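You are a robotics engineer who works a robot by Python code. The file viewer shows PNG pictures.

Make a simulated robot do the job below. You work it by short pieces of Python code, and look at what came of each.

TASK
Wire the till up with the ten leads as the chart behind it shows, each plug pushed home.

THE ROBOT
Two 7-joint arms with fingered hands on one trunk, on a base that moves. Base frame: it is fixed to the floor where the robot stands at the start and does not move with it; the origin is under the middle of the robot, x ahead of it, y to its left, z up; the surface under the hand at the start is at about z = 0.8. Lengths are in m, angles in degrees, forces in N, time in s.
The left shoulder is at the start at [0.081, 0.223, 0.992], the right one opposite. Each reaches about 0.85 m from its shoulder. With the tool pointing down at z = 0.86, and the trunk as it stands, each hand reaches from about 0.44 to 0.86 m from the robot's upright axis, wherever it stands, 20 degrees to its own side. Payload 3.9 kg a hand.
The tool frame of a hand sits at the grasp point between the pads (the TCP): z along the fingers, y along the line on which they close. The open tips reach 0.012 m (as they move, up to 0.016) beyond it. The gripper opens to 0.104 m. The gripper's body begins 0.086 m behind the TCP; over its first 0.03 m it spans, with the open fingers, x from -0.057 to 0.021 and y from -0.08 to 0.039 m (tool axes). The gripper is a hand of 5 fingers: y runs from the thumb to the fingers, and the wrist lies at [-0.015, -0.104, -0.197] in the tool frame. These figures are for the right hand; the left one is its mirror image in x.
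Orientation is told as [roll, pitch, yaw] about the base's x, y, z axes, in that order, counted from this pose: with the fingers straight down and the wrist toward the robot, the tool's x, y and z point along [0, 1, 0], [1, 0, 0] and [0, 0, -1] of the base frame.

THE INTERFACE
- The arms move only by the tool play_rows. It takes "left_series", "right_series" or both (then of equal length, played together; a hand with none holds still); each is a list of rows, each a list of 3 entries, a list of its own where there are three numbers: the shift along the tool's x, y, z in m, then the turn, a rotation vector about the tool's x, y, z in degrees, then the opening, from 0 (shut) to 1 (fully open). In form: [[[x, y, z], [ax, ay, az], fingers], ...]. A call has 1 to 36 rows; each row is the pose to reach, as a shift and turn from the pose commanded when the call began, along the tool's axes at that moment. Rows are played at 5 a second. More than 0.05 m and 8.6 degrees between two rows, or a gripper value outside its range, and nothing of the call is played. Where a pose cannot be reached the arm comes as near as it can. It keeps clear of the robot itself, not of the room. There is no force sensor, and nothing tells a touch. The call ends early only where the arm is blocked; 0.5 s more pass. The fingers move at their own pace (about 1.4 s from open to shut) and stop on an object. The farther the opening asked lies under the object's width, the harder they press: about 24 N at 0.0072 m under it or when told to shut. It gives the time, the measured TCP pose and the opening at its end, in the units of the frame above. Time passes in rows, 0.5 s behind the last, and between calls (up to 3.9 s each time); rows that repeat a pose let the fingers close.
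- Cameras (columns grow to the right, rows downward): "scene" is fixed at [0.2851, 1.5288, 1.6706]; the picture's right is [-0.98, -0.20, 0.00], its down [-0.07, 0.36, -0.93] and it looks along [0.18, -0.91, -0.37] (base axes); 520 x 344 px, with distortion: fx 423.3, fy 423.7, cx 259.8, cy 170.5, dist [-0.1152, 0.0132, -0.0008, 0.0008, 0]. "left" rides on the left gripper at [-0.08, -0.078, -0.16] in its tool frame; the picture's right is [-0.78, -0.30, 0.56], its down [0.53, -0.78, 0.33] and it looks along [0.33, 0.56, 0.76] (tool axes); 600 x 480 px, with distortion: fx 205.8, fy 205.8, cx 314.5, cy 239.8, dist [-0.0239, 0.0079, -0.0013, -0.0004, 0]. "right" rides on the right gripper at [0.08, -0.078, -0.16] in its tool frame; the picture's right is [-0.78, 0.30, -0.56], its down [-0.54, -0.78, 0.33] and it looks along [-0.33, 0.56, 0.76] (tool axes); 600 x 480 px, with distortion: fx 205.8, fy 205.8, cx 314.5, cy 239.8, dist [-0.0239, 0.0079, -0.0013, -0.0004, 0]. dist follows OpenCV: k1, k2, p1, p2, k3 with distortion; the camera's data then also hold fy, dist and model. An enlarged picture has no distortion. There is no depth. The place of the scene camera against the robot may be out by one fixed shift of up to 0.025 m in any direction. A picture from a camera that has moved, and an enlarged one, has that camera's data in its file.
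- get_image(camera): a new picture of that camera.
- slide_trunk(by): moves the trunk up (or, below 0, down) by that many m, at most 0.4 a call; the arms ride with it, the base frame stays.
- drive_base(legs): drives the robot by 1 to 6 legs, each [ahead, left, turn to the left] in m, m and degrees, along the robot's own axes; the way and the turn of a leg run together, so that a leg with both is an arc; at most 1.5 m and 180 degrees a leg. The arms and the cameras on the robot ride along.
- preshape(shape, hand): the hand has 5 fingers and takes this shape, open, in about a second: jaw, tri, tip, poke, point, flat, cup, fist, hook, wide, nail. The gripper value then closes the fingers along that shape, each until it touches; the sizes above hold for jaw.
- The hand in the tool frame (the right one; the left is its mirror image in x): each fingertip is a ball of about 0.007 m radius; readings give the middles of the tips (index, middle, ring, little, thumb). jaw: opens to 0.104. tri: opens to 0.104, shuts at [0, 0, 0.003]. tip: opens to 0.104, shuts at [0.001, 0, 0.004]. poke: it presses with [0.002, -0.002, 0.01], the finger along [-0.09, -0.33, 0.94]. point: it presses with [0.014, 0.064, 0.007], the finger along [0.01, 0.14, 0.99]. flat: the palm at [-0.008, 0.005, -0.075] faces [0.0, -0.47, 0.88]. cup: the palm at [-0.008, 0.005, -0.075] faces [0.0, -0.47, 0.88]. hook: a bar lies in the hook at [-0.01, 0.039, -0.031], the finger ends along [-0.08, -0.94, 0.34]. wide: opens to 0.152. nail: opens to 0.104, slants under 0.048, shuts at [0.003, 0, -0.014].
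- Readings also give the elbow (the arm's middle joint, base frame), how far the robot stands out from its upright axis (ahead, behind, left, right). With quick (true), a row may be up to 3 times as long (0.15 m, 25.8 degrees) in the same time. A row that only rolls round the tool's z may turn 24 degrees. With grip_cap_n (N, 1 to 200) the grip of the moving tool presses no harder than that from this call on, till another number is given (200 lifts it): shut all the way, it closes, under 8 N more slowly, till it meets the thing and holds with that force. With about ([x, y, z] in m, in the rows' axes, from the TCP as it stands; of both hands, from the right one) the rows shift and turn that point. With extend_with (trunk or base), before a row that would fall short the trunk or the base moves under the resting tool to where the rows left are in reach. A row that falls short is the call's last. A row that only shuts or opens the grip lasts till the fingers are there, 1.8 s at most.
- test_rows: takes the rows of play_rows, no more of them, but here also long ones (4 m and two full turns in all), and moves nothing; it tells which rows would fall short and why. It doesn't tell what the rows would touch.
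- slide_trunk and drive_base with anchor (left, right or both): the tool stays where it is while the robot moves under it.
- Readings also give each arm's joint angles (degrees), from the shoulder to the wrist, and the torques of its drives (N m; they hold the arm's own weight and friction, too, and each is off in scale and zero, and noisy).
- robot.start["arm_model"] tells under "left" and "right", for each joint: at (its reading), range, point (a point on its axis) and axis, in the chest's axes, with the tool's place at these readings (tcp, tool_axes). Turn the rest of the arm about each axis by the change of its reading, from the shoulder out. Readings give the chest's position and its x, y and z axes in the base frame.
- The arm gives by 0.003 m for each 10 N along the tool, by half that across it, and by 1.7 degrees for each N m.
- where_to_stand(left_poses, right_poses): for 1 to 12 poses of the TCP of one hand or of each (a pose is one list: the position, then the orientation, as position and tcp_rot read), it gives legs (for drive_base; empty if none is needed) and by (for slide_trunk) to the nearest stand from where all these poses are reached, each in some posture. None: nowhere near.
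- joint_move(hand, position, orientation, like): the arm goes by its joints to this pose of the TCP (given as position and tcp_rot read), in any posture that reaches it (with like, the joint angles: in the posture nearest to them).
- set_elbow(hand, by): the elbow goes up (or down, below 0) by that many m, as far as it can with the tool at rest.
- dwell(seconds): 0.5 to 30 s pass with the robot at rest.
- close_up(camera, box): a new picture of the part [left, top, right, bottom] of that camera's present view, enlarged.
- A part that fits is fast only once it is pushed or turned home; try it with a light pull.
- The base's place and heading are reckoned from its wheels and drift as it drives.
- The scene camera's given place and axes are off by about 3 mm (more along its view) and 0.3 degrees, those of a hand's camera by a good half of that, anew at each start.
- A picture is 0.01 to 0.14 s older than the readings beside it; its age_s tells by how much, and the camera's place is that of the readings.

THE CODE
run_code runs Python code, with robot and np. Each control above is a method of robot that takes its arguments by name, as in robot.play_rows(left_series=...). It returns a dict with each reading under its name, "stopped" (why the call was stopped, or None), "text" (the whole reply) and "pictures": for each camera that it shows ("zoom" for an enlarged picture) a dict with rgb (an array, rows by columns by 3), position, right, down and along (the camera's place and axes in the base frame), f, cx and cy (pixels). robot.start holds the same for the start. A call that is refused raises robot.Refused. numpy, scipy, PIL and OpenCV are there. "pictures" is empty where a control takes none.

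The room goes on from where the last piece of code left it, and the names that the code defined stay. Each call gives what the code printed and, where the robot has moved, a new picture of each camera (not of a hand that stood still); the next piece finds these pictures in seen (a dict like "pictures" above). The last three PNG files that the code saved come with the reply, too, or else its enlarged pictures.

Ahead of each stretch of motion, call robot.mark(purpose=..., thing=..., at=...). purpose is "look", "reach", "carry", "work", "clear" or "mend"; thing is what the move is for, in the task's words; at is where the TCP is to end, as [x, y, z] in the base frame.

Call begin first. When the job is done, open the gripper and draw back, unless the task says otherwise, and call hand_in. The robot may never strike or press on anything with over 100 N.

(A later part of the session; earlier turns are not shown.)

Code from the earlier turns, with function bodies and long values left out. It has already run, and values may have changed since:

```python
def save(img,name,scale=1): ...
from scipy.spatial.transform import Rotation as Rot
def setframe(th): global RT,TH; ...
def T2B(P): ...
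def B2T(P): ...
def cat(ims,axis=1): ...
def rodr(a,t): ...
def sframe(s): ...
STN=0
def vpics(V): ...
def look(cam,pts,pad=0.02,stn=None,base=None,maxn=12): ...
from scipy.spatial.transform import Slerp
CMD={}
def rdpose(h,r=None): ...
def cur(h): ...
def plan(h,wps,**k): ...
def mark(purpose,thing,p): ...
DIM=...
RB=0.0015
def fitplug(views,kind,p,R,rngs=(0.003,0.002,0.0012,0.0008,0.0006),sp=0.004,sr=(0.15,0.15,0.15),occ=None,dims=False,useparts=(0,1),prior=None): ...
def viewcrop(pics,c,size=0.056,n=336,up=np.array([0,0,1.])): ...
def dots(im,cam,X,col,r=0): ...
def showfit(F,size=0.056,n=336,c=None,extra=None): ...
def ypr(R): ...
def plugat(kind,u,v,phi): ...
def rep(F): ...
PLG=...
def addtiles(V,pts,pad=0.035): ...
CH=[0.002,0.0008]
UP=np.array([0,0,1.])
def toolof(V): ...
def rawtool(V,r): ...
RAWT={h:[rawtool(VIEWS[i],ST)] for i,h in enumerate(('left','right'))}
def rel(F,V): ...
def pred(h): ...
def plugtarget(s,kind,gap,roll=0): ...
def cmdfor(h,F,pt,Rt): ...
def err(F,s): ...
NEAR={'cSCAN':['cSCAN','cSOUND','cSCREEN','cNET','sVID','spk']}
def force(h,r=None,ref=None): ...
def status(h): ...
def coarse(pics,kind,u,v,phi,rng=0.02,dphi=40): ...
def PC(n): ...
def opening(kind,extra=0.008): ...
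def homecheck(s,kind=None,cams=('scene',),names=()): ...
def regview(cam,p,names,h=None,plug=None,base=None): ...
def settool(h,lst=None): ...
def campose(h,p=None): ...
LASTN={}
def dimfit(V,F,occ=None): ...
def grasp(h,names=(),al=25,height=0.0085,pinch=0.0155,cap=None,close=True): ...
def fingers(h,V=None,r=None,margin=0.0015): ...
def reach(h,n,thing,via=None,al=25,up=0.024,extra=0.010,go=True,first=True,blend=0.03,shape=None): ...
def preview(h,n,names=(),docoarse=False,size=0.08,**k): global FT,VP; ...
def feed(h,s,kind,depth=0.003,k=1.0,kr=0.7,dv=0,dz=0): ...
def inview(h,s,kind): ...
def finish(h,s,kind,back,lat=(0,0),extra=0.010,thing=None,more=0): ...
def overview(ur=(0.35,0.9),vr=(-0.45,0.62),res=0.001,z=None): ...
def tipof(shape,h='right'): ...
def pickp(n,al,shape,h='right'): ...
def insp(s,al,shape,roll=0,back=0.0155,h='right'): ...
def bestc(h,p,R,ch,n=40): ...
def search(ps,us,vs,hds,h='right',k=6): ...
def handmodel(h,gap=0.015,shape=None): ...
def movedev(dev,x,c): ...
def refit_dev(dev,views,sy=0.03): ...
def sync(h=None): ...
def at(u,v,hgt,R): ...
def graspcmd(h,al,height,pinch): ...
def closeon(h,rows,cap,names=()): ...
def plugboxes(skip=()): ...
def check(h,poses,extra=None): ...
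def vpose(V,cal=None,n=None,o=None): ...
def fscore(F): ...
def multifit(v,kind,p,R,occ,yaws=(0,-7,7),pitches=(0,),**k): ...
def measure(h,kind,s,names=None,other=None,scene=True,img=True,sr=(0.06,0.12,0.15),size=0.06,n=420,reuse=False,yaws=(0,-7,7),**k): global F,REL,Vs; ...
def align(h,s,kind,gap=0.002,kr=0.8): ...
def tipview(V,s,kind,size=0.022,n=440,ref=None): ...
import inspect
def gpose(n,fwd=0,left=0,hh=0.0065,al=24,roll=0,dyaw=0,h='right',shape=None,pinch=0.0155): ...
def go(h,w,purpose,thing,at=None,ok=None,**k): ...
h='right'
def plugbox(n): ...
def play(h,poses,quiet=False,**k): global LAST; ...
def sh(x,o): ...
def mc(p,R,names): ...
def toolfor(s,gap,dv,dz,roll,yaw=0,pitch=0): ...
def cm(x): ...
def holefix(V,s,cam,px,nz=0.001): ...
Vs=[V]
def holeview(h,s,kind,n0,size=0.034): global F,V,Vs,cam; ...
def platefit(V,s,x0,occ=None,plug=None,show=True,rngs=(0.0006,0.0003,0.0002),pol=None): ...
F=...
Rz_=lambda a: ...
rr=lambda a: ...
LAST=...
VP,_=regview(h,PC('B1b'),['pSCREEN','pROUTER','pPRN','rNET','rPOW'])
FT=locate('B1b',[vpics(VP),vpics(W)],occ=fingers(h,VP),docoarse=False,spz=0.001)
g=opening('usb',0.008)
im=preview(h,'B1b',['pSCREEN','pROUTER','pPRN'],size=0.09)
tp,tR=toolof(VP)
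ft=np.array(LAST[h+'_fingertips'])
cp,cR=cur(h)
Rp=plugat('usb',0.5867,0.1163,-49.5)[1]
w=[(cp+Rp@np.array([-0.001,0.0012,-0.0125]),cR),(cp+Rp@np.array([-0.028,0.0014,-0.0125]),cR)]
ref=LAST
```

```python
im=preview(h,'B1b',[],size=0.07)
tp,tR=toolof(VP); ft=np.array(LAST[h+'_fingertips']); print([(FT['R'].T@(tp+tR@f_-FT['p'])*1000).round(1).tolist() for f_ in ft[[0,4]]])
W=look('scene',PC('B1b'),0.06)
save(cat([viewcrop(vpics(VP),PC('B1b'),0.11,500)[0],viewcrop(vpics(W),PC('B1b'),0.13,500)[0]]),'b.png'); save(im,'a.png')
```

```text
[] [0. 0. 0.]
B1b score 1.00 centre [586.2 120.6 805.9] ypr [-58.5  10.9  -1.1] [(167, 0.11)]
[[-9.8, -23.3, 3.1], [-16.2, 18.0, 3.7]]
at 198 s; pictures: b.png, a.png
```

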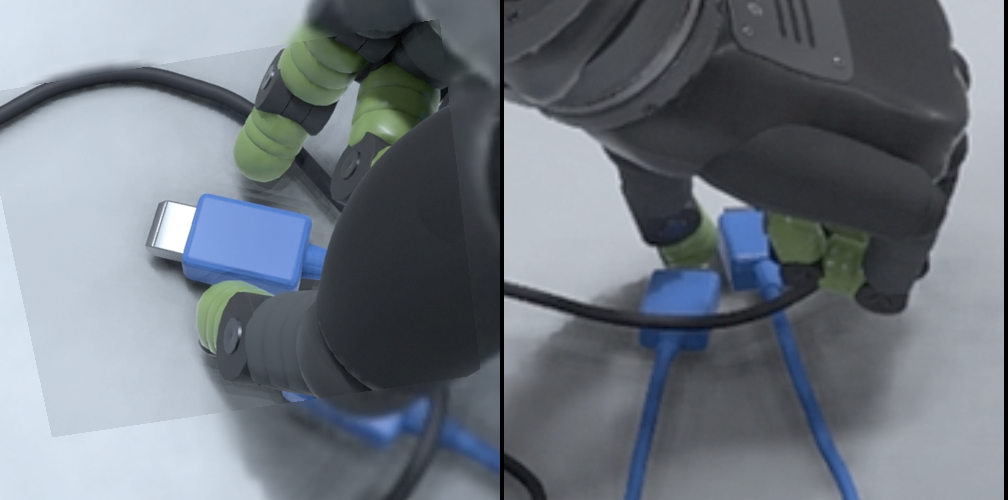

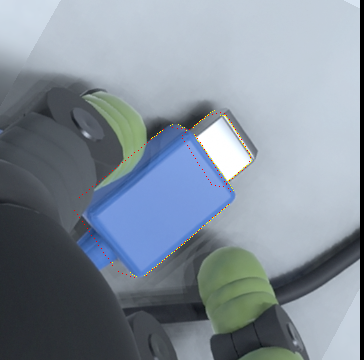

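```python
for ro in(0,-15,15):
    p0,R0=plugat('usb',0.5862,0.1206,-57); R0=R0@rodr(np.array([1.,0,0]),np.radians(ro))
    G=fitplug([vpics(VP),vpics(W)],'usb',p0,R0,sp=np.array([0.005,0.005,0.002]),sr=(0.2,0.15,0.15),occ=fingers(h,VP,margin=0.001),rngs=(0.003,0.002,0.0012,0.0008,0.0006)); rep(G)
    if ro==0 or G['st'][0][1]<GB['st'][0][1]: GB=G
addtiles(VP,np.array([PC('B1b')-GB['R'][:,0]*0.03]),0.03)
save(showfit(GB,0.06,550,c=GB['p']-GB['R'][:,0]*0.018),'a.png')
```

```text
usb [593.5 109.1 804. ] ypr [-53.2  -0.6   9.4] sd [0.07 0.06 0.19] [1.1 0.4 0.3] [(192, 0.05), (31, 0.25)] [25.7 17.5 10.9  9.  12.   4.5]
usb [593.5 109.1 804.1] ypr [-53.2  -0.6   9. ] sd [0.07 0.06 0.19] [1.1 0.4 0.3] [(193, 0.05), (31, 0.27)] [25.7 17.5 10.9  9.  12.   4.5]
usb [593.5 109.1 804. ] ypr [-53.1  -0.7   9.7] sd [0.07 0.06 0.19] [1.1 0.4 0.3] [(192, 0.05), (31, 0.25)] [25.7 17.5 10.9  9.  12.   4.5]
at 198 s; pictures: a.png
```

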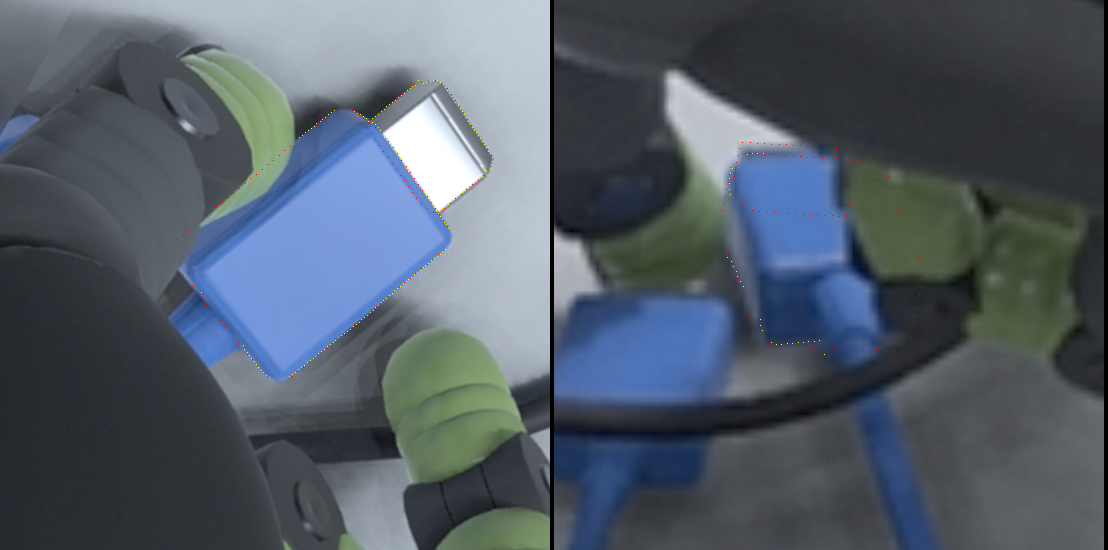

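```python
FT=GB; print([(FT['R'].T@(tp+tR@f_-FT['p'])*1000).round(1).tolist() for f_ in ft[[0,4]]])
im=grasp(h,[],al=30,height=0.0090,pinch=0.016,cap=200); save(im,'a.png')
```

```text
[[-12.0, -21.3, 8.6], [-14.5, 20.0, 2.7]]
  move [-0.2  3.3 -0.9]
right t 199.9 at [583.4 124.3 812.4] err [1.8 1.4 1.5] [132.1 114.1 -33.7] gap 16.9 idx [-0.6 14.   4.4] th [  0.9 -17.1   3.6] q [61, 105, -95, 111, -105, 98, 34] 
   F [-1.4  3.  -0.1]
  dF [-0.2  1.5 -0.8]
usb [591.4 108.6 803.2] ypr [-55.1  -1.1   8. ] sd [0.14 0.13 0.41] [1.3 0.4 0.3] [(153, 0.04)] [25.7 17.5 10.9  9.  12.   4.5]
  in hand [11.1  0.9 15.9] tool z 811.4
at 200 s; pictures: scene, right, a.png
```

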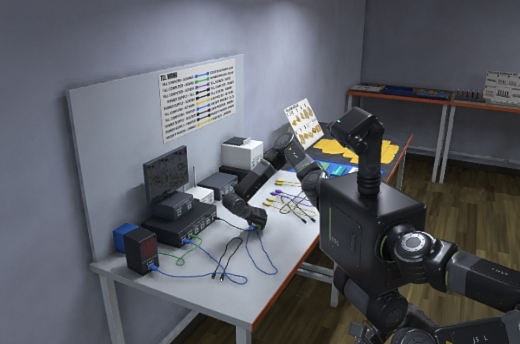

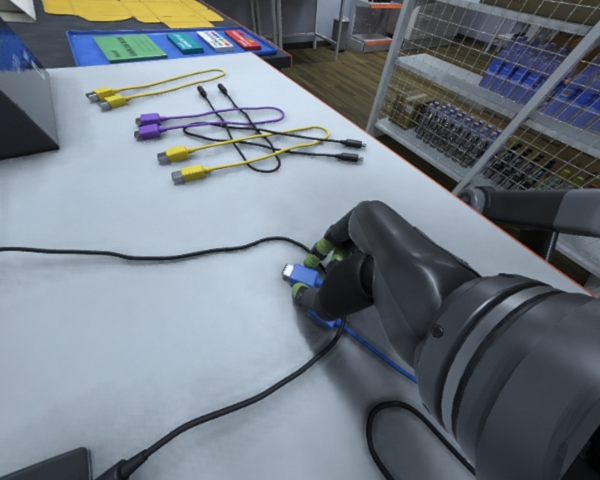

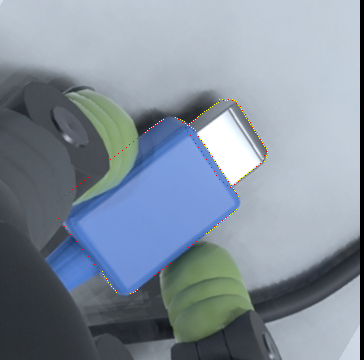

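```python
print(LAST['right_tcp_rot'])
V=Vs[0]; ims=[]
for ro,sr0 in((0,0.003),(8,0.2)):
    a=ypr(F['R']); R0=RT@Rot.from_euler('ZYX',[a[0],0,ro],degrees=True).as_matrix()
    G=fitplug([vpics(V)],'usb',F['p'],R0,sp=np.array([0.003,0.003,0.002]),sr=(sr0,0.1,0.15),occ=fingers(h,V),rngs=(0.0012,0.0008,0.0005)); rep(G)
    im,cam=viewcrop(vpics(V),G['p']-G['R'][:,0]*0.008,0.045,600); L,Wd,H=DIM['usb'][:3]
    E=[]
    for sy in(-1,1):
        for t in np.linspace(0,1,40): E+= [[-L*t,sy*Wd/2,H/2],[-L*(sy>0),Wd*(t-.5),H/2],[-L*t,Wd/2,-H/2],[0.009*t,sy*0.006,0.00225],[0.009,0.012*(t-.5),sy*0.00225]]
    dots(im,cam,np.array(E)@G['R'].T+G['p'],(255,0,0)); ims.append(im)
save(cat(ims),'a.png')
```

```text
[30.2, -0.2, -158.3]
usb [591.3 108.5 803.1] ypr [-55.8  -0.5   0. ] sd [0.14 0.13 0.39] [0.2 0.5 0.3] [(153, 0.05)] [25.7 17.5 10.9  9.  12.   4.5]
usb [591.3 108.5 803. ] ypr [-55.2  -1.    6.9] sd [0.15 0.14 0.43] [1.8 0.4 0.3] [(153, 0.05)] [25.7 17.5 10.9  9.  12.   4.5]
at 200 s; pictures: a.png
```

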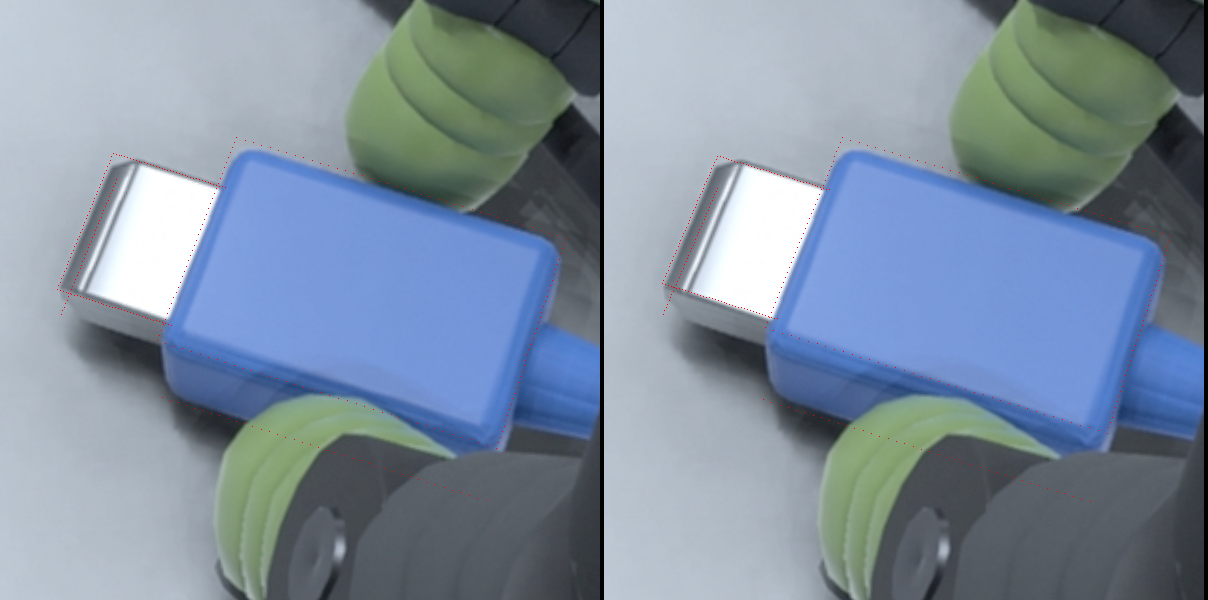

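```python
a=ypr(F['R']); F=fitplug([vpics(V)],'usb',F['p'],RT@Rot.from_euler('ZYX',[a[0],0,0],degrees=True).as_matrix(),sp=np.array([0.003,0.003,0.001]),sr=(0.003,0.1,0.15),occ=fingers(h,V),rngs=(0.0012,0.0008,0.0005)); REL=rel(F,V)
status(h); print(rdpose(h)[1].round(3),CMD[h][1].round(3),toolof(V)[1].round(3))
```

```text
right t 199.9 at [583.4 124.3 812.4] err [1.8 1.4 1.5] [128.4 121.5 -26.1] gap 16.9 idx [-0.6 14.   4.4] th [  0.9 -17.1   3.6] q [61, 105, -95, 111, -105, 98, 34] 
   F [-1.4  3.  -0.1]
[[-0.617 -0.783 -0.075]
 [ 0.63  -0.548  0.55 ]
 [-0.472  0.292  0.832]] [[ 0.319 -0.929  0.189]
 [-0.803 -0.371 -0.467]
 [ 0.504 -0.003 -0.864]] [[ 0.323 -0.928  0.187]
 [-0.801 -0.373 -0.468]
 [ 0.504  0.002 -0.864]]
at 200 s; pictures: none, as the robot has not moved
```

```python
R0=np.array([[0,1,0],[1,0,0],[0,0,-1.]]).T
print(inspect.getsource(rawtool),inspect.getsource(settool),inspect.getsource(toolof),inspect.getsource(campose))
import types,dis
used=set()
def gl(code):
    for i in dis.get_instructions(code):
        if i.opname=='LOAD_GLOBAL': used.add(i.argval)
    for k in code.co_consts:
        if isinstance(k,types.CodeType): gl(k)
for k,v in list(globals().items()):
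    if isinstance(v,types.FunctionType) and v.__code__.co_filename.startswith('code'): gl(v.__code__)
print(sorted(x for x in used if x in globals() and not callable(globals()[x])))
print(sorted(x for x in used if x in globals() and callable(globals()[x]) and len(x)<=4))
for x in RAWT['right'][-3:]: print(x)
status(h)
```

```text
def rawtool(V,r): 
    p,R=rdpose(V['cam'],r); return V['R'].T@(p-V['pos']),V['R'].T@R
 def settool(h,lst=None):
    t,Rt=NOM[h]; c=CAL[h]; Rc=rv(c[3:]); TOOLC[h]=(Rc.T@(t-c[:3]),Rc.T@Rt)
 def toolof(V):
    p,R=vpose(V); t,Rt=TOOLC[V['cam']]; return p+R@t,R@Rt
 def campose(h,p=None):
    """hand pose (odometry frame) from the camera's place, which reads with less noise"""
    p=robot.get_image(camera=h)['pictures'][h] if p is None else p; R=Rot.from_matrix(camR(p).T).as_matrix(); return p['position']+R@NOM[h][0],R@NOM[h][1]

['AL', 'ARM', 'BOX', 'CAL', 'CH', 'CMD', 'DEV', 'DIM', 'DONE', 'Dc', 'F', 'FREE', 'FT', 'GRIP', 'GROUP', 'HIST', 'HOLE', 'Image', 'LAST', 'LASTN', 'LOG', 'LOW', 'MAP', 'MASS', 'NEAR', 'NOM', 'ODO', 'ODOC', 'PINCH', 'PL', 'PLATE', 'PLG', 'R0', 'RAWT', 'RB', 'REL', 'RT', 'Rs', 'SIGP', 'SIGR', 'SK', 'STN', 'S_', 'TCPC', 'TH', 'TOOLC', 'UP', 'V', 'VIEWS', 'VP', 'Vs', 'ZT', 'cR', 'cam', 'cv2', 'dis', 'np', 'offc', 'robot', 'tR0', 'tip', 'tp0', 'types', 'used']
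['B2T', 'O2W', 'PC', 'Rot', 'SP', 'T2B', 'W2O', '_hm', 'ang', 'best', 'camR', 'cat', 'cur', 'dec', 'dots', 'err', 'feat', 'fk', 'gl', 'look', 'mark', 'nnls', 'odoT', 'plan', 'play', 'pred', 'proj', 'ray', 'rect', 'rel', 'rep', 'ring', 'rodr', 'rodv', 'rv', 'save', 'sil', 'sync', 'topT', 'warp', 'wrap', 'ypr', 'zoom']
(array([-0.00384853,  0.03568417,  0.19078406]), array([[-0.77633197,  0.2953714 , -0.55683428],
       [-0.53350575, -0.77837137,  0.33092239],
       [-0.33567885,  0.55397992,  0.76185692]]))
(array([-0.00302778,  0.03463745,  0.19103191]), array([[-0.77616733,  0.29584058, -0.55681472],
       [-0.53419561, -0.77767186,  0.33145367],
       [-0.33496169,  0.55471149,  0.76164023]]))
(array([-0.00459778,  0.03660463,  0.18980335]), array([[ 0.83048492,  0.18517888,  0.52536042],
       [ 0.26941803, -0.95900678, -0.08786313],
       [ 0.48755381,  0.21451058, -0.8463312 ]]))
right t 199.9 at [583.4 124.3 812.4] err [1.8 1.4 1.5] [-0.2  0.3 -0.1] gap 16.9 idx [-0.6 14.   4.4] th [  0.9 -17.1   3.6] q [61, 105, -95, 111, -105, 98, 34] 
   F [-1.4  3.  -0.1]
at 200 s; pictures: none, as the robot has not moved
```

```python
def carry2(h,s,kind,thing,first,via=(),gap=0.005,roll=0,back=0.03,above=0.04,go_=True,vmax=0.035,blend=0.02,dzc=0.001,**k):
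    """first: shift (ahead, left, up) in the plug's heading, before the turn begins"""
    pt,Rp=plugtarget(s,kind,gap,roll); tp_,tR_=cmdfor(h,F,pt,Rp); tp_=tp_+UP*dzc; cp,cR=cur(h); d=sframe(s)[1][:,0]
    Rh=RT@Rot.from_euler('z',ypr(F['R'])[0],degrees=True).as_matrix()
    w=[(cp+Rh@np.array(x),cR) for x in first]; n=len(via); sl=Slerp([0,1],Rot.from_matrix([cR,tR_]))
    for i,x in enumerate(via): w.append((T2B(x[:3]),sl(x[3] if len(x)>3 else (i+1)/(n+1)).as_matrix()))
    w+=[(tp_+UP*above-d*back,tR_),(tp_-d*0.012+UP*0.002,tR_),(tp_,tR_)]
    poses=plan(h,w,blend=blend,vmax=vmax,acc=5); t=check(h,poses)
    if go_ and 'every row' in t['text']: mark('carry',thing,tp_); play(h,poses,**k); LASTN.pop(h,None); return True
    return poses
r=carry2(h,'cPRN','usb','blue lead to the computer PRINTER socket',[(0.012,0,0.028)],via=[(0.635,0.11,0.855,0.35)],above=0.035)
print(r is True)
```

```text
14 rows; min clear ((12.8, 'plug_cPOW', 'index'), 13) end (12.8, 'plug_cPOW', 'index') | every row is in reach
right t 203.1 at [733.3 210.8 831. ] err [ 1.7 -0.1 -0.7] [-0.3  0.1 -0.2] gap 14.4 idx [ 0.1 12.2  3.6] th [  2.2 -15.3   2.5] q [59, 101, -86, 110, -136, 84, -8] 
   F [-3.2  1.3  1.9]
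True
at 203 s; pictures: scene, right
```

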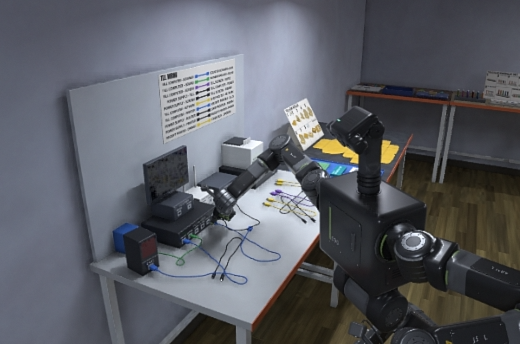

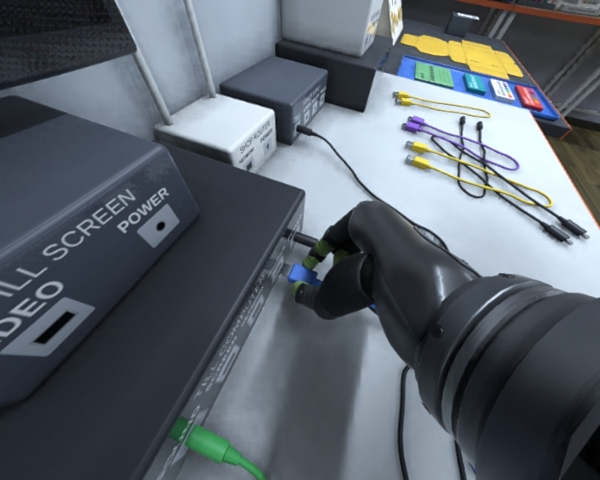

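```python
e=measure(h,'usb','cPRN',sr=(0.05,0.12,0.15))
```

```text
own ['cPRN', 'cNET', 'cSCREEN', 'rPOW', 'sPOW'] [-0.9, -0.4, 1.1] [-0.03, 0.11, -0.09] (320, 0.026)
  vs cPRN tip [-4.72 -0.83  3.04] face -13.7 ypr [ 0.5 -4.1  2.8] sd [0.04 0.17 0.35] [1.9 0.6 0.3] [(150, 0.02)]
  scene [-0.5, 0.4, -0.1] (57, 0.038)
  vs cPRN tip [-4.77 -0.81  3.  ] face -13.8 ypr [ 0.1 -3.1  2.1] sd [0.03 0.07 0.14] [1.  0.4 0.2] [(157, 0.04), (93, 0.17)]
  in hand [12.7  0.1 14.7] actual-cmd [-0.7 -1.6  0.1]
at 203 s; pictures: a.png
```

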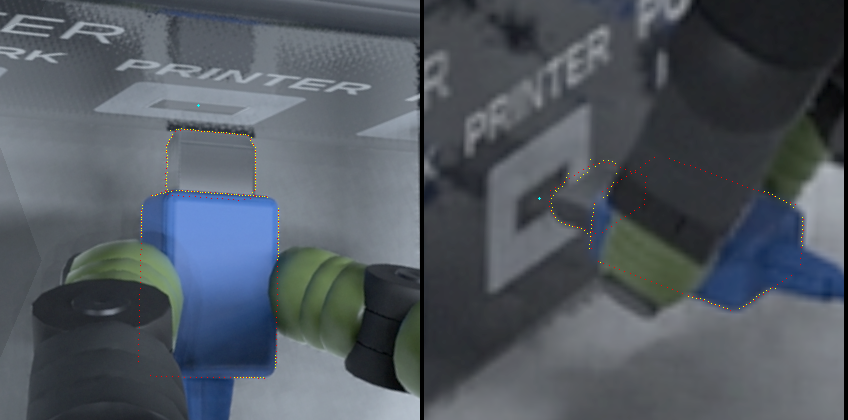

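```python
mark('work','blue plug into the computer PRINTER socket',cur(h)[0]+RT[:,0]*0.014); play(h,align(h,'cPRN','usb',gap=0.002))
e=measure(h,'usb','cPRN',sr=(0.05,0.12,0.15),yaws=(0,))
```

```text
right t 203.7 at [736.1 212.7 830. ] err [1.5 0.7 0.2] [-0.2  0.1 -0.5] gap 14.4 idx [ 0.1 12.2  3.6] th [  2.2 -15.3   2.5] q [59, 99, -85, 107, -134, 86, -12] 
   F [-5.5  1.9  5. ]
  own ['cNET', 'cSCREEN', 'rPOW', 'sPOW'] [-0.8, -0.3, 0.6] [-0.04, -0.24, 0.0] (306, 0.024)
  vs cPRN tip [-1.31  0.03 -0.46] face -10.3 ypr [ 0.1 -1.4  1.5] sd [0.03 0.18 0.35] [1.8 0.6 0.3] [(150, 0.02)]
  scene [-0.4, 0.2, -0.1] (48, 0.025)
  vs cPRN tip [-1.37  0.03 -0.53] face -10.4 ypr [-0.4 -0.2  1.2] sd [0.02 0.07 0.13] [0.9 0.3 0.2] [(157, 0.04), (86, 0.22)]
  in hand [12.6  0.1 14.7] actual-cmd [-0.  -1.4 -0.3]
at 204 s; pictures: scene, right, a.png
```

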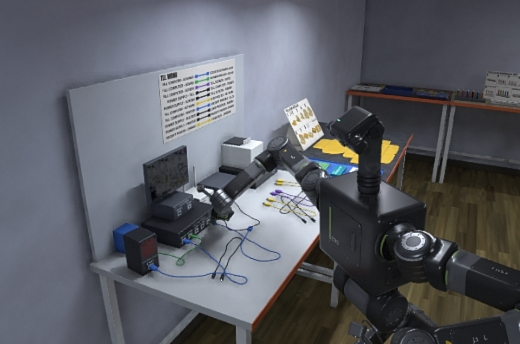

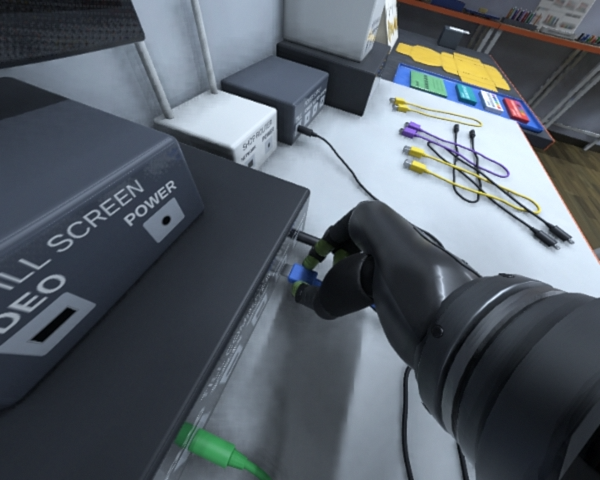

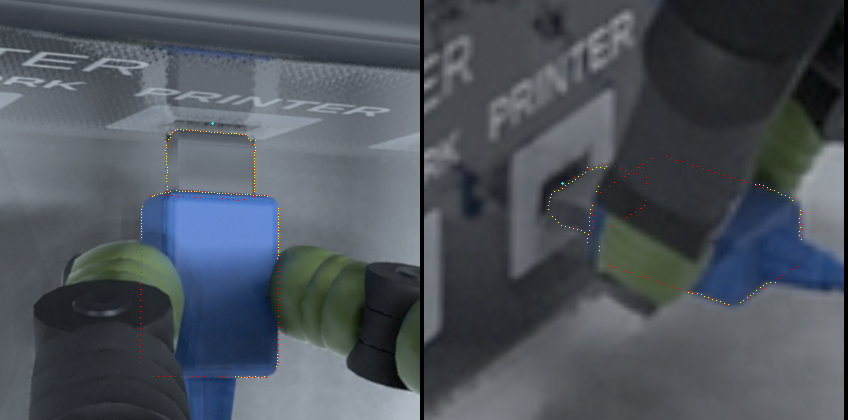

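```python
RFREE=LAST; play(h,feed(h,'cPRN','usb',depth=0.013,k=0.8,kr=0.5)); print(force(h,LAST,RFREE)[0])
def depth(h,s,kind,scene=True,show=True,size=0.05):
    """plug assumed on the socket's axis; its depth from both cameras"""
    global F,Vs
    c,Rs=sframe(s); p,R=pred(h); names=[x for x in NEAR[s] if x!=s]
    V,names=regview(h,c-Rs[:,0]*0.016,names); Vs=[V]; vs=[vpics(V)]
    tp,tR=toolof(V); p=tp+tR@REL[0]; d0=min(0,(p-c)@Rs[:,0]); occ=fingers(h,V,margin=0.0008)
    if scene: W=look('scene',c-Rs[:,0]*0.018,0.026); Vs.append(W); vs.append(vpics(W))
    b=None
    for dd in (d0,d0-0.002,d0-0.004):
        G=fitplug(vs,kind,c+Rs[:,0]*dd,Rs,occ=occ,sp=np.array([0.003,0.0015,0.001]),sr=(0.04,0.06,0.08),useparts=(0,),rngs=(0.0015,0.001,0.0006))
        sc=G['st'][0][0]/(0.03+G['st'][0][1])
        if b is None or sc>b[0]: b=(sc,G)
    F=b[1]; print('  reg',list(V['obs']),(B2T(V['n'][:3])*1000).round(1)); e=err(F,s); print('  in hand',(rel(F,V)[0]*1000).round(1))
    if show: save(showfit(F,size,480,c=c-Rs[:,0]*0.013),'a.png')
    return (F['p']-c)@Rs[:,0]*1000
depth(h,'cPRN','usb')
```

```text
right t 205.6 at [746.3 210.5 831.4] err [-2.7 -1.4  1.2] [-0.4  0.3 -0.3] gap 14.5 idx [ 0.6 13.1  3.9] th [ -2.3 -12.    2.3] q [59, 98, -84, 104, -134, 86, -14] 
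   F [7.  3.7 0.3]
[12.5  1.8 -4.6]
  reg ['cNET', 'cSCREEN', 'rPOW', 'sPOW'] [-0.6 -0.6  0.5]
  vs cPRN tip [4.76 1.09 1.18] face -4.2 ypr [ 7.6 -0.3  1.2] sd [0.05 0.12 0.27] [1.2 0.7 0.3] [(85, 0.02), (50, 0.09)]
  in hand [ 9.8 -0.8 12.4]
at 206 s; pictures: scene, right, a.png
```

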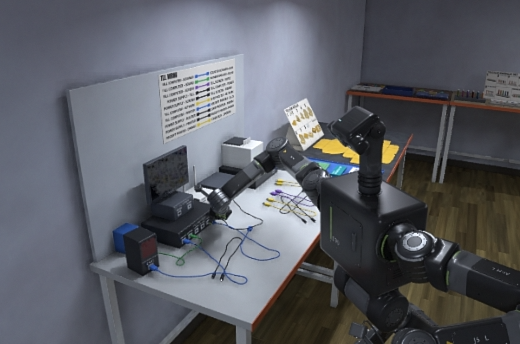

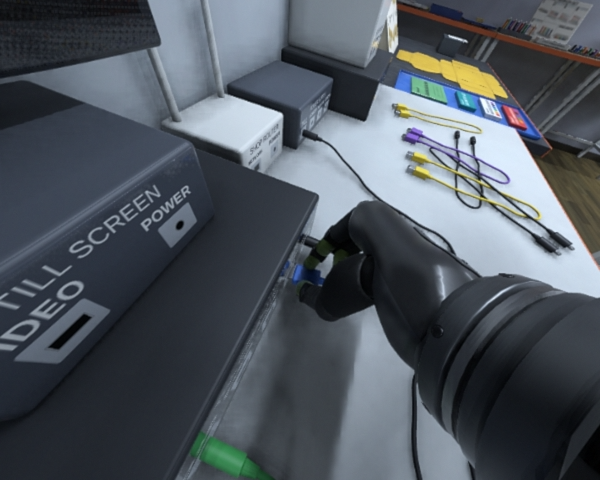

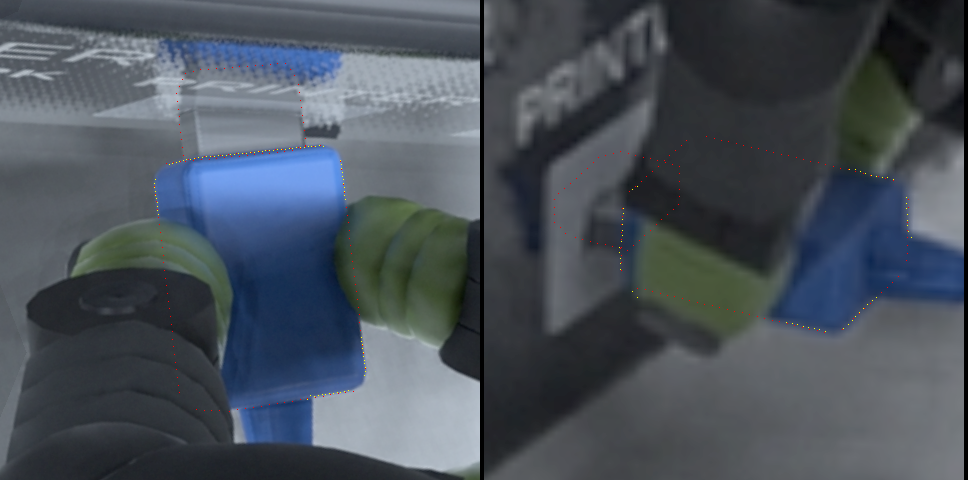

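```python
cp,cR=cur(h); c,Rs=sframe('cPRN')
rows=[(cp+Rs@np.array(x)*1e-3,cR,0) for x in([0,2.0,-0.4],[1,3.6,-0.8],[3,4.2,-0.8],[5,4.4,-0.8],[7,4.6,-0.8])]
play(h,rows); print(force(h,LAST,RFREE)[0]); depth(h,'cPRN','usb')
```

```text
right t 207.2 at [750.3 214.9 831. ] err [-5.7 -1.6  1.6] [-0.6  0.6 -0.6] gap 14.7 idx [-0.1 13.1  4. ] th [ -1.1 -13.9   0.8] q [59, 97, -83, 102, -133, 87, -15] 
   F [13.3  6.8  1.1]
[18.7  4.9 -3.7]
  reg ['rPOW', 'sPOW'] [-0.4 -1.   1.1]
  vs cPRN tip [9.11 0.97 1.23] face 0.1 ypr [ 0.3 -0.6  2.6] sd [0.07 0.14 0.31] [1.1 0.8 0.4] [(84, 0.04), (46, 0.14)]
  in hand [ 9.7  1.2 11.6]
at 207 s; pictures: scene, right, a.png
```

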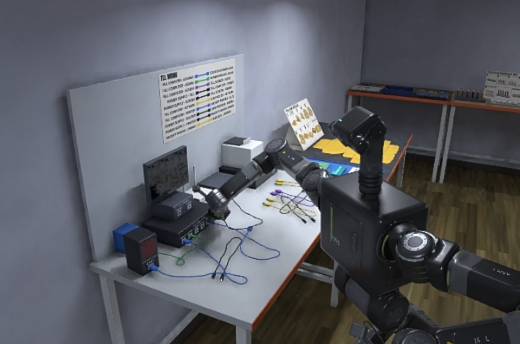

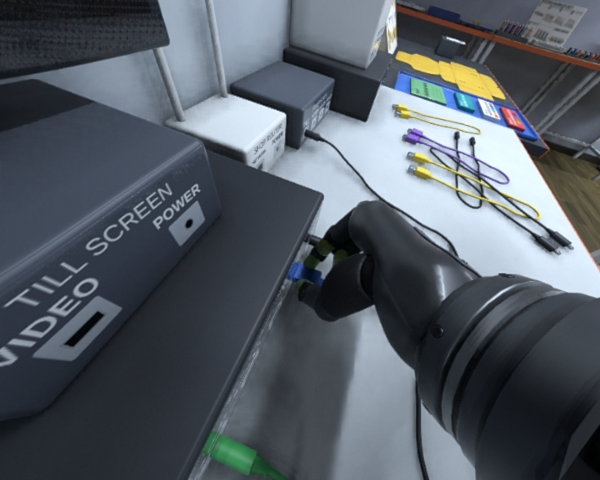

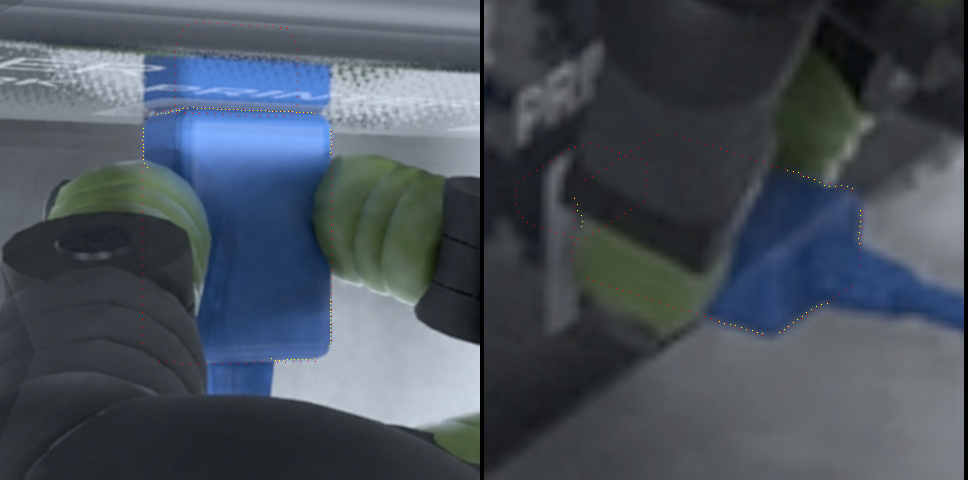

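```python
finish(h,'cPRN','usb',back=12.5,lat=(-3.8,0.5),extra=0.008,thing='the computer PRINTER socket')
depth(h,'cPRN','usb')
PLG['Y1a']=('net',0.6235,-0.0835,-5); PLG['Y1b']=('net',0.629,-0.132,-3)
r=reach(h,'Y1a','plug of the yellow network lead',via=[(T2B([0.66,0.08,0.875]),None,None)],al=30,up=0.024,extra=0.009); print(r is True)
```

```text
right t 207.9 at [747.1 213.7 830. ] err [3.6 1.  0.1] [-0.1 -0.1 -0.2] gap 14.5 idx [ 1.2 13.6  4.1] th [ -0.2 -13.5   2.1] q [58, 98, -84, 105, -134, 86, -13] 
   F [-10.1   3.1   3.3]
right t 209.5 at [745.2 212.6 829.2] err [ 1.7 -0.1 -0.7] [-0.2  0.1 -0.2] gap 26.2 idx [ 0.2 19.7  4.3] th [ -0.3 -21.    3.2] q [58, 98, -84, 105, -134, 86, -13] 
   F [-5.1  2.1  4.2]
  pull was [-5.   1.  -0.9] push was [18.3  4.7 -3. ]
  reg ['cNET', 'cSCREEN', 'rPOW', 'sPOW'] [-1.4 -0.1  0.3]
  vs cPRN tip [8.96 0.62 0.67] face -0.0 ypr [-0.4 -1.1  1. ] sd [0.05 0.11 0.25] [1.3 0.7 0.3] [(157, 0.05), (47, 0.18)]
  in hand [14.2  0.7 14.3]
13 rows; min clear ((25.9, 'table', 'thumb'), 12) end (25.9, 'table', 'thumb') | every row is in reach
right t 212.5 at [619.4 -81.6 835.9] err [0.7 1.5 0.5] [-0.2  0.2  0.1] gap 26.4 idx [ 0.9 19.3  3.4] th [  0.1 -19.4   2.1] q [66, 134, -116, 103, -144, 47, -16] 
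   F [-5.2  3.9  4.3]
True
at 213 s; pictures: scene, right, a.png
```

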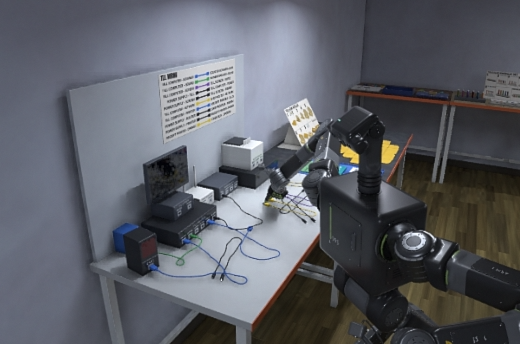

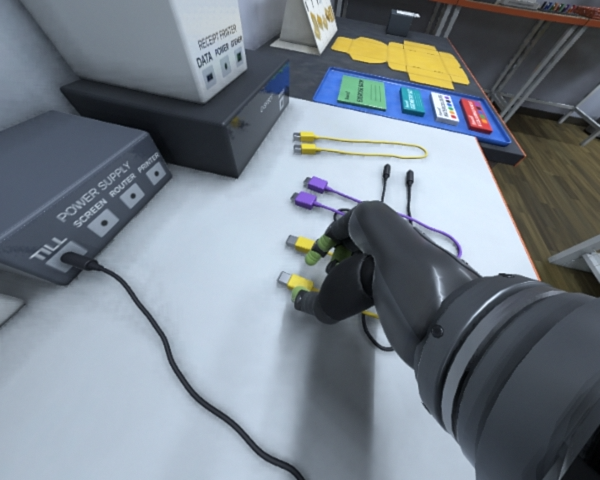

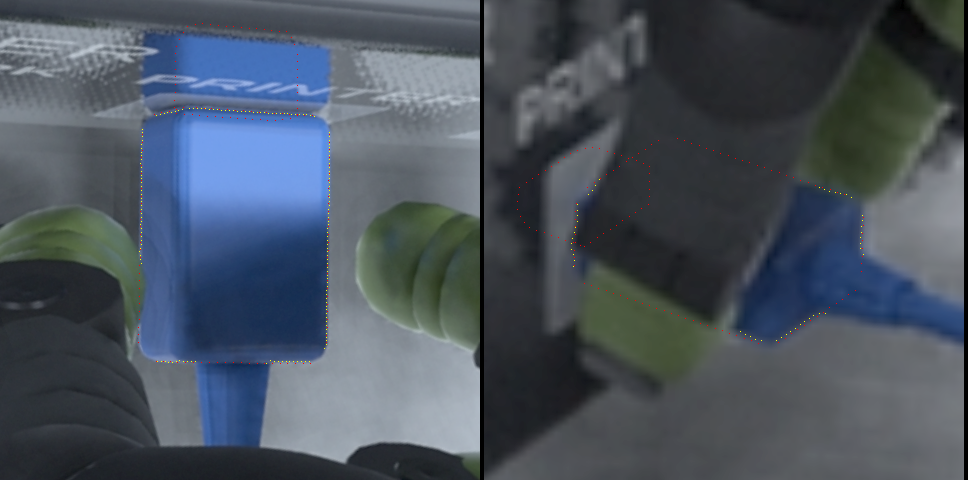

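```python
im=preview(h,'Y1a',['pSCREEN','pROUTER','pPRN','rPOW','rNET'],size=0.07)
G=dimfit(VP,FT,occ=fingers(h,VP))
save(cat([im,showfit(G,0.06,360),homecheck('cPRN')]),'a.png')
VO,ov=overview(); save(ov,'b.png')
```

```text
['pSCREEN', 'pROUTER', 'pPRN'] [-1.  -0.3  2. ]
Y1a score 1.00 centre [624.3 -82.2 807.5] ypr [-13.9  11.4   0.8] [(179, 0.04)]
net [636.5 -85.1 805.1] ypr [-9.3 -0.   0. ] sd [0.08 0.05 0.05] [0.2 0.2 0.2] [(181, 0.02)] [24.2 14.8 12.3 12.6 12.   7.2]
  vs cPRN tip [ 8.85 -0.34 -0.23] face -0.1 ypr [-2.2  1.3 -1.1] sd [0.2  0.29 0.19] [0.7 0.6 1. ] [(115, 0.05)]
at 213 s; pictures: a.png, b.png
```

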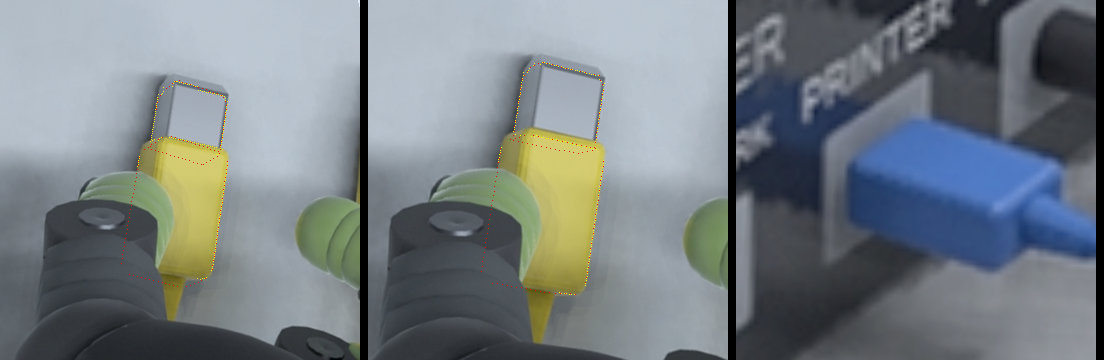

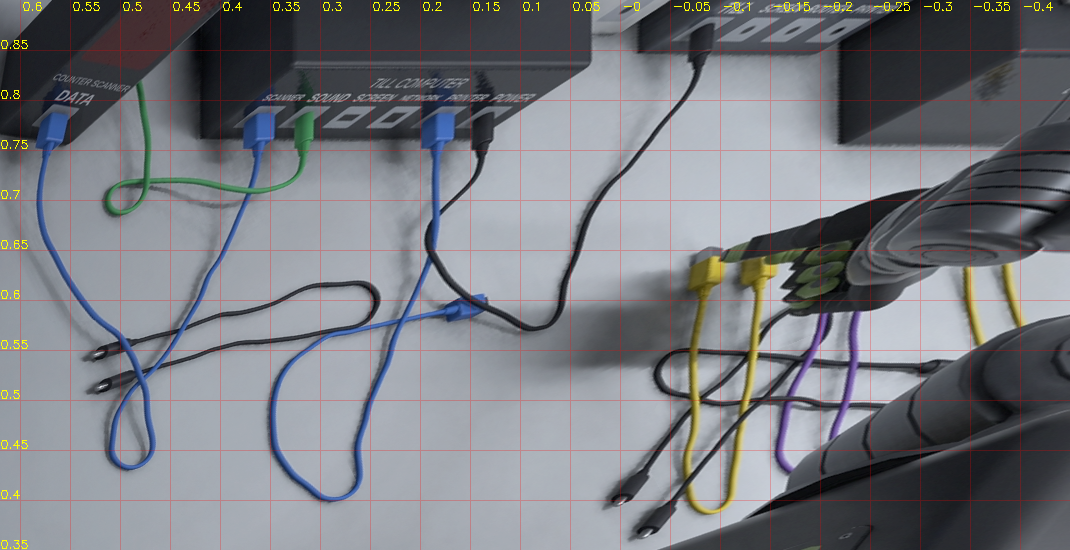

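```python
W=look('scene',PC('Y1a'),0.04)
im,cam=viewcrop(vpics(VP),G['p']-G['R'][:,0]*0.005,0.05,800,up=G['R'][:,0])
save(im,'a.png')
VQ=VP; addtiles(VQ,np.array([PC('Y2a'),PC('Pa')]),0.04)
save(cat([viewcrop(vpics(VQ),PC('Y2a')-RT[:,1]*0.02,0.08,500)[0],viewcrop(vpics(VQ),PC('Pa')-RT[:,1]*0.02,0.08,500)[0],viewcrop(vpics(W),PC('Y1a'),0.06,500)[0]]),'b.png')
```

```text
at 213 s; pictures: a.png, b.png
```

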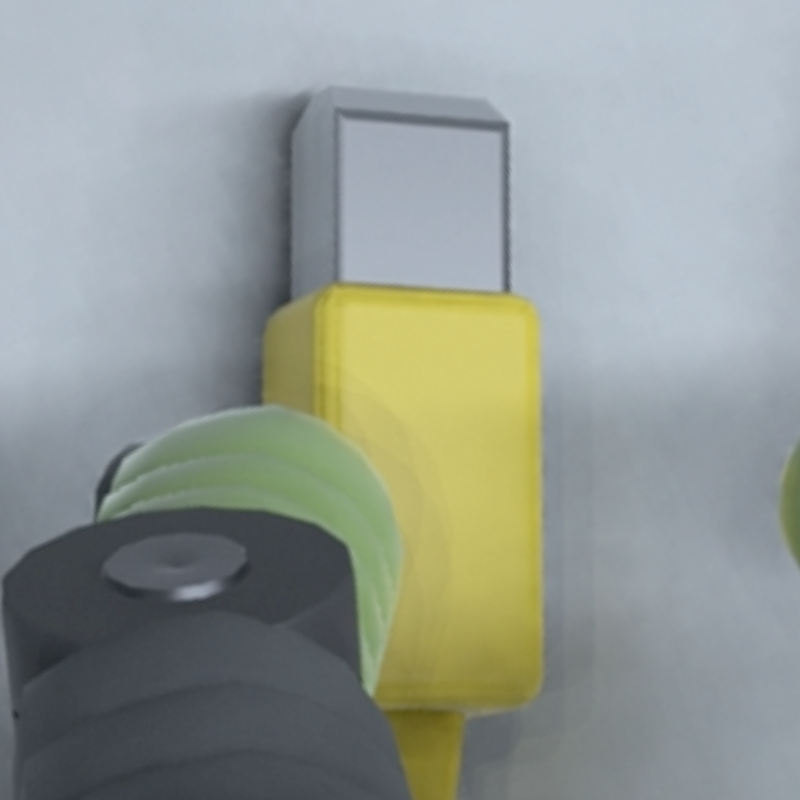

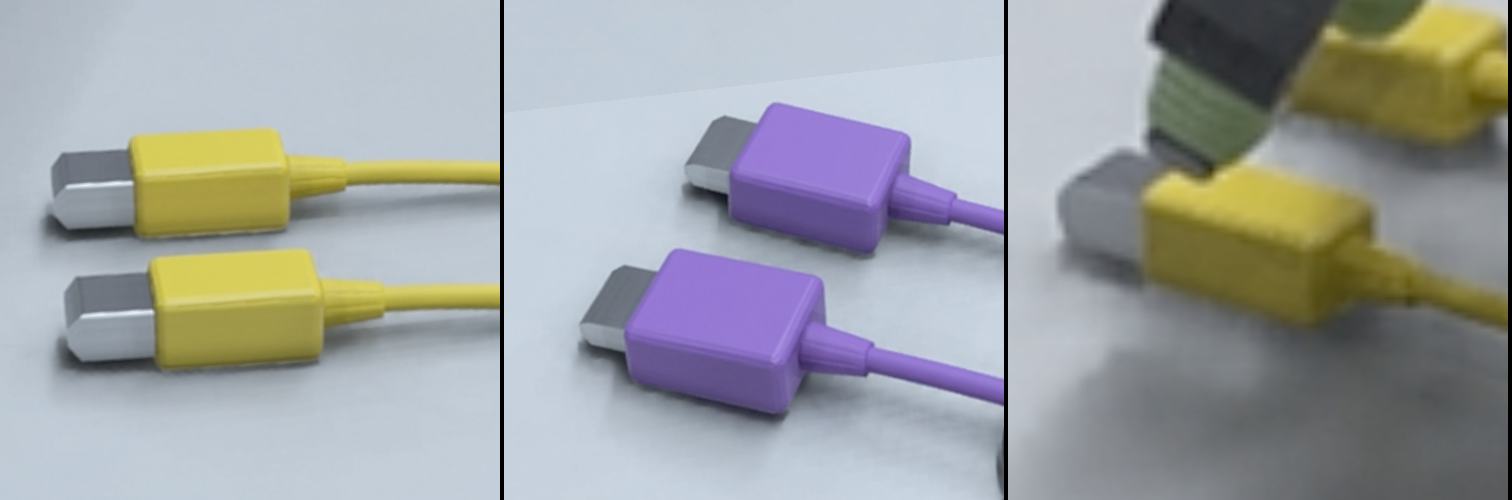

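```python
print(CH,RB)
DIM['net']=[0.0257,0.0146,0.0126,0.012,0.0118,0.008]; ims=[]
PLG['Y1a']=('net',0.6252,-0.0835,-6.5)
for n in('Y1a','Y1b','Y2a','Pa','Pb'):
    addtiles(VP,np.array([PC(n)]),0.034); kind,u,v,phi=PLG[n]
    if n!='Y1a': b=coarse(vpics(VP),kind,u,v,phi,0.01,15); u,v,phi=b[1:]
    G=fitplug([vpics(VP)],kind,*plugat(kind,u,v,phi),sp=np.array([0.003,0.003,0.0002]),sr=(0.003,0.003,0.1),occ=fingers(h,VP),rngs=(0.002,0.001,0.0006) if n!='Y1a' else (0.0008,0.0005))
    G=dimfit(VP,G,occ=fingers(h,VP)); ims.append(showfit(G,0.055,400))
save(cat([cat(ims[:3]),cat(ims[3:]+[ims[3]*0])],0),'a.png')
```

```text
[0.002, 0.0008] 0.0015
net [637.6 -85.3 805.2] ypr [-9.3 -0.   0. ] sd [0.04 0.04 0.05] [0.2 0.2 0.2] [(192, 0.01)] [25.4 14.7 12.6 11.4 11.9  7.3]
net [ 643.1 -135.4  805.2] ypr [-5.5  0.1  0. ] sd [0.05 0.04 0.05] [0.2 0.2 0.2] [(204, 0.03)] [25.7 14.4 12.9 12.2 12.1  7.3]
net [ 687.1 -329.3  805.2] ypr [17.7 -0.   0. ] sd [0.16 0.09 0.05] [0.2 0.2 0.3] [(227, 0.03)] [25.5 14.4 12.5 13.1 11.8  7.9]
hdmi [ 662.3 -210.9  804.7] ypr [-7.4  0.2  0.1] sd [0.06 0.07 0.05] [0.2 0.2 0.2] [(251, 0.06)] [25.9 21.4 10.5  8.3 15.1  3.2]
hdmi [ 652.2 -249.5  804.7] ypr [-11.8   0.1   0. ] sd [0.05 0.07 0.05] [0.2 0.2 0.2] [(252, 0.02)] [25.6 20.3 11.7  9.  14.7  3.9]
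at 213 s; pictures: a.png
```

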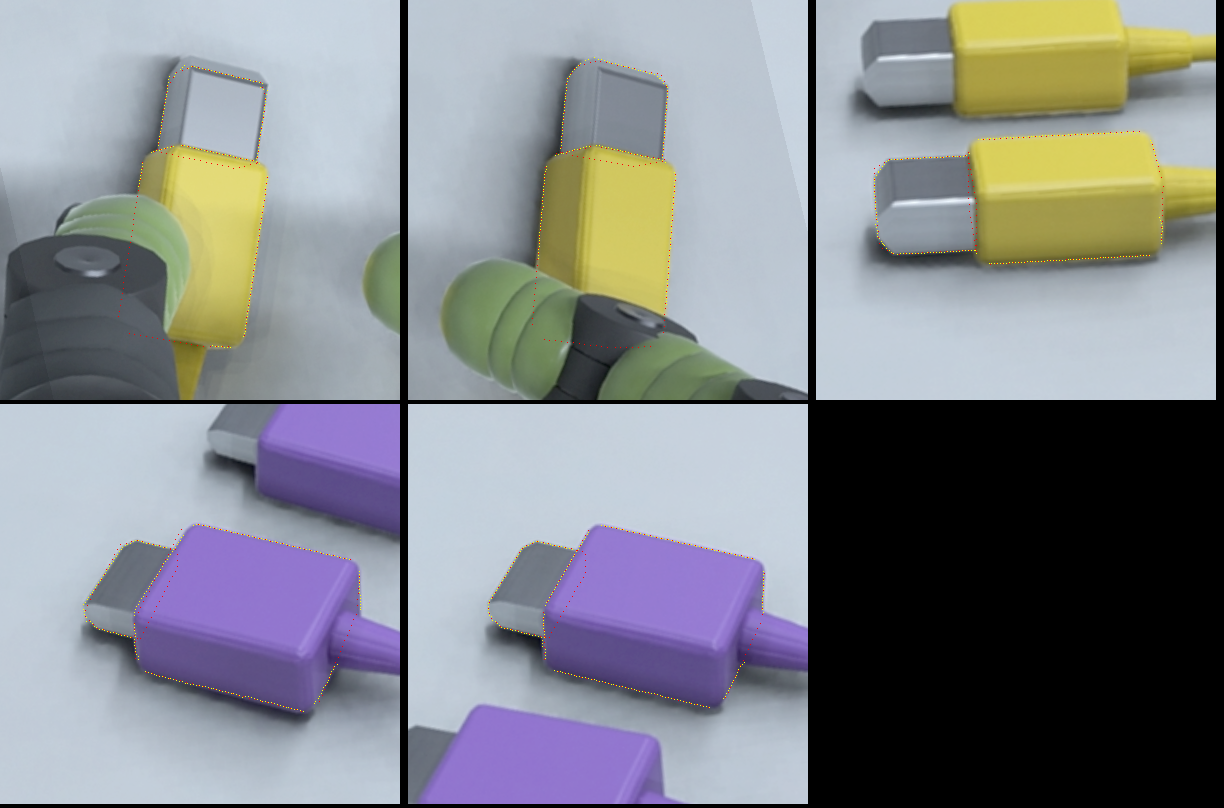

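```python
DIM['net']=[0.0256,0.0146,0.0126,0.013,0.0118,0.0077]; DIM['hdmi']=[0.0256,0.0204,0.0116,0.009,0.0143,0.0042]
PLG['Y1b']=('net',0.6304,-0.1342,-5.5); PLG['Y2a']=('net',0.6749,-0.3332,17.7); PLG['Pa']=('hdmi',0.6497,-0.2092,-9); PLG['Pb']=('hdmi',0.6397,-0.2469,-11.8)
FT=fitplug([vpics(VP)],'net',*plugat('net',0.625,-0.0832,-9.3),sp=np.array([0.002,0.002,0.0003]),sr=(0.005,0.01,0.1),occ=fingers(h,VP),rngs=(0.0008,0.0005)); rep(FT)
a0=showfit(FT,0.06,360)
def grasp2(h,al=30,height=0.0090,pinch=0.0165,cap=200,names=()):
    global F,Vs,REL
    tg,R=graspcmd(h,al,height,pinch); cp,cR=cur(h); print('  move',(B2T(tg-cp)*1000).round(1)); ref=LAST
    w=[(tg+UP*0.014,R),(tg,R)] if np.linalg.norm((tg-cp)[:2])>0.004 and cp[2]-tg[2]>0.016 else [(tg,R)]
    rows=plan(h,w,vmax=0.015,wmax=6,acc=1.5,blend=0.006); t=check(h,rows); assert 'every row' in t['text']
    play(h,rows+[(tg,R,0.0)],grip_cap_n=cap); print('  dF',force(h,LAST,ref)[0])
    LASTN[h]=(STN,VP['n'].copy()); V,_=regview(h,FT['p']-FT['R'][:,0]*0.010,list(names)); Vs=[V]
    Rh=RT@Rot.from_euler('z',ypr(FT['R'])[0],degrees=True).as_matrix()
    F=fitplug([vpics(V)],FT['kind'],FT['p'],Rh,occ=fingers(h,V),sp=np.array([0.003,0.003,0.0008]),sr=(0.01,0.03,0.12)); rep(F); REL=rel(F,V)
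    print('  in hand',(REL[0]*1000).round(1),'tool z',round(toolof(V)[0][2]*1000,1)); return showfit(F,0.06,360)
im=grasp2(h); save(cat([a0,im]),'a.png')
```

```text
net [637.6 -85.4 805. ] ypr [-9.5  0.9  0.1] sd [0.03 0.11 0.26] [0.3 0.4 0.2] [(199, 0.03)] [25.6 14.6 12.6 13.  11.8  7.7]
  move [  1.4   0.8 -25.4]
4 rows; min clear ((0.5, 'table', 'thumb'), 3) end (0.5, 'table', 'thumb') | every row is in reach
right t 214.6 at [619.5 -80.1 811. ] err [-0.6  2.2  1. ] [-0.2  0.3  0.2] gap 17.7 idx [ 0.6 10.4  2.1] th [  1.2 -12.6   1.7] q [69, 130, -119, 101, -143, 51, -11] 
   F [-5.7  4.9  6.1]
  dF [-0.7  1.   1.6]
net [637.3 -87.1 805.2] ypr [-8.3  1.7  0.8] sd [0.03 0.19 0.38] [0.5 0.5 0.3] [(169, 0.05)] [25.6 14.6 12.6 13.  11.8  7.7]
  in hand [13.3  1.6 15.9] tool z 812.4
at 215 s; pictures: scene, right, a.png
```

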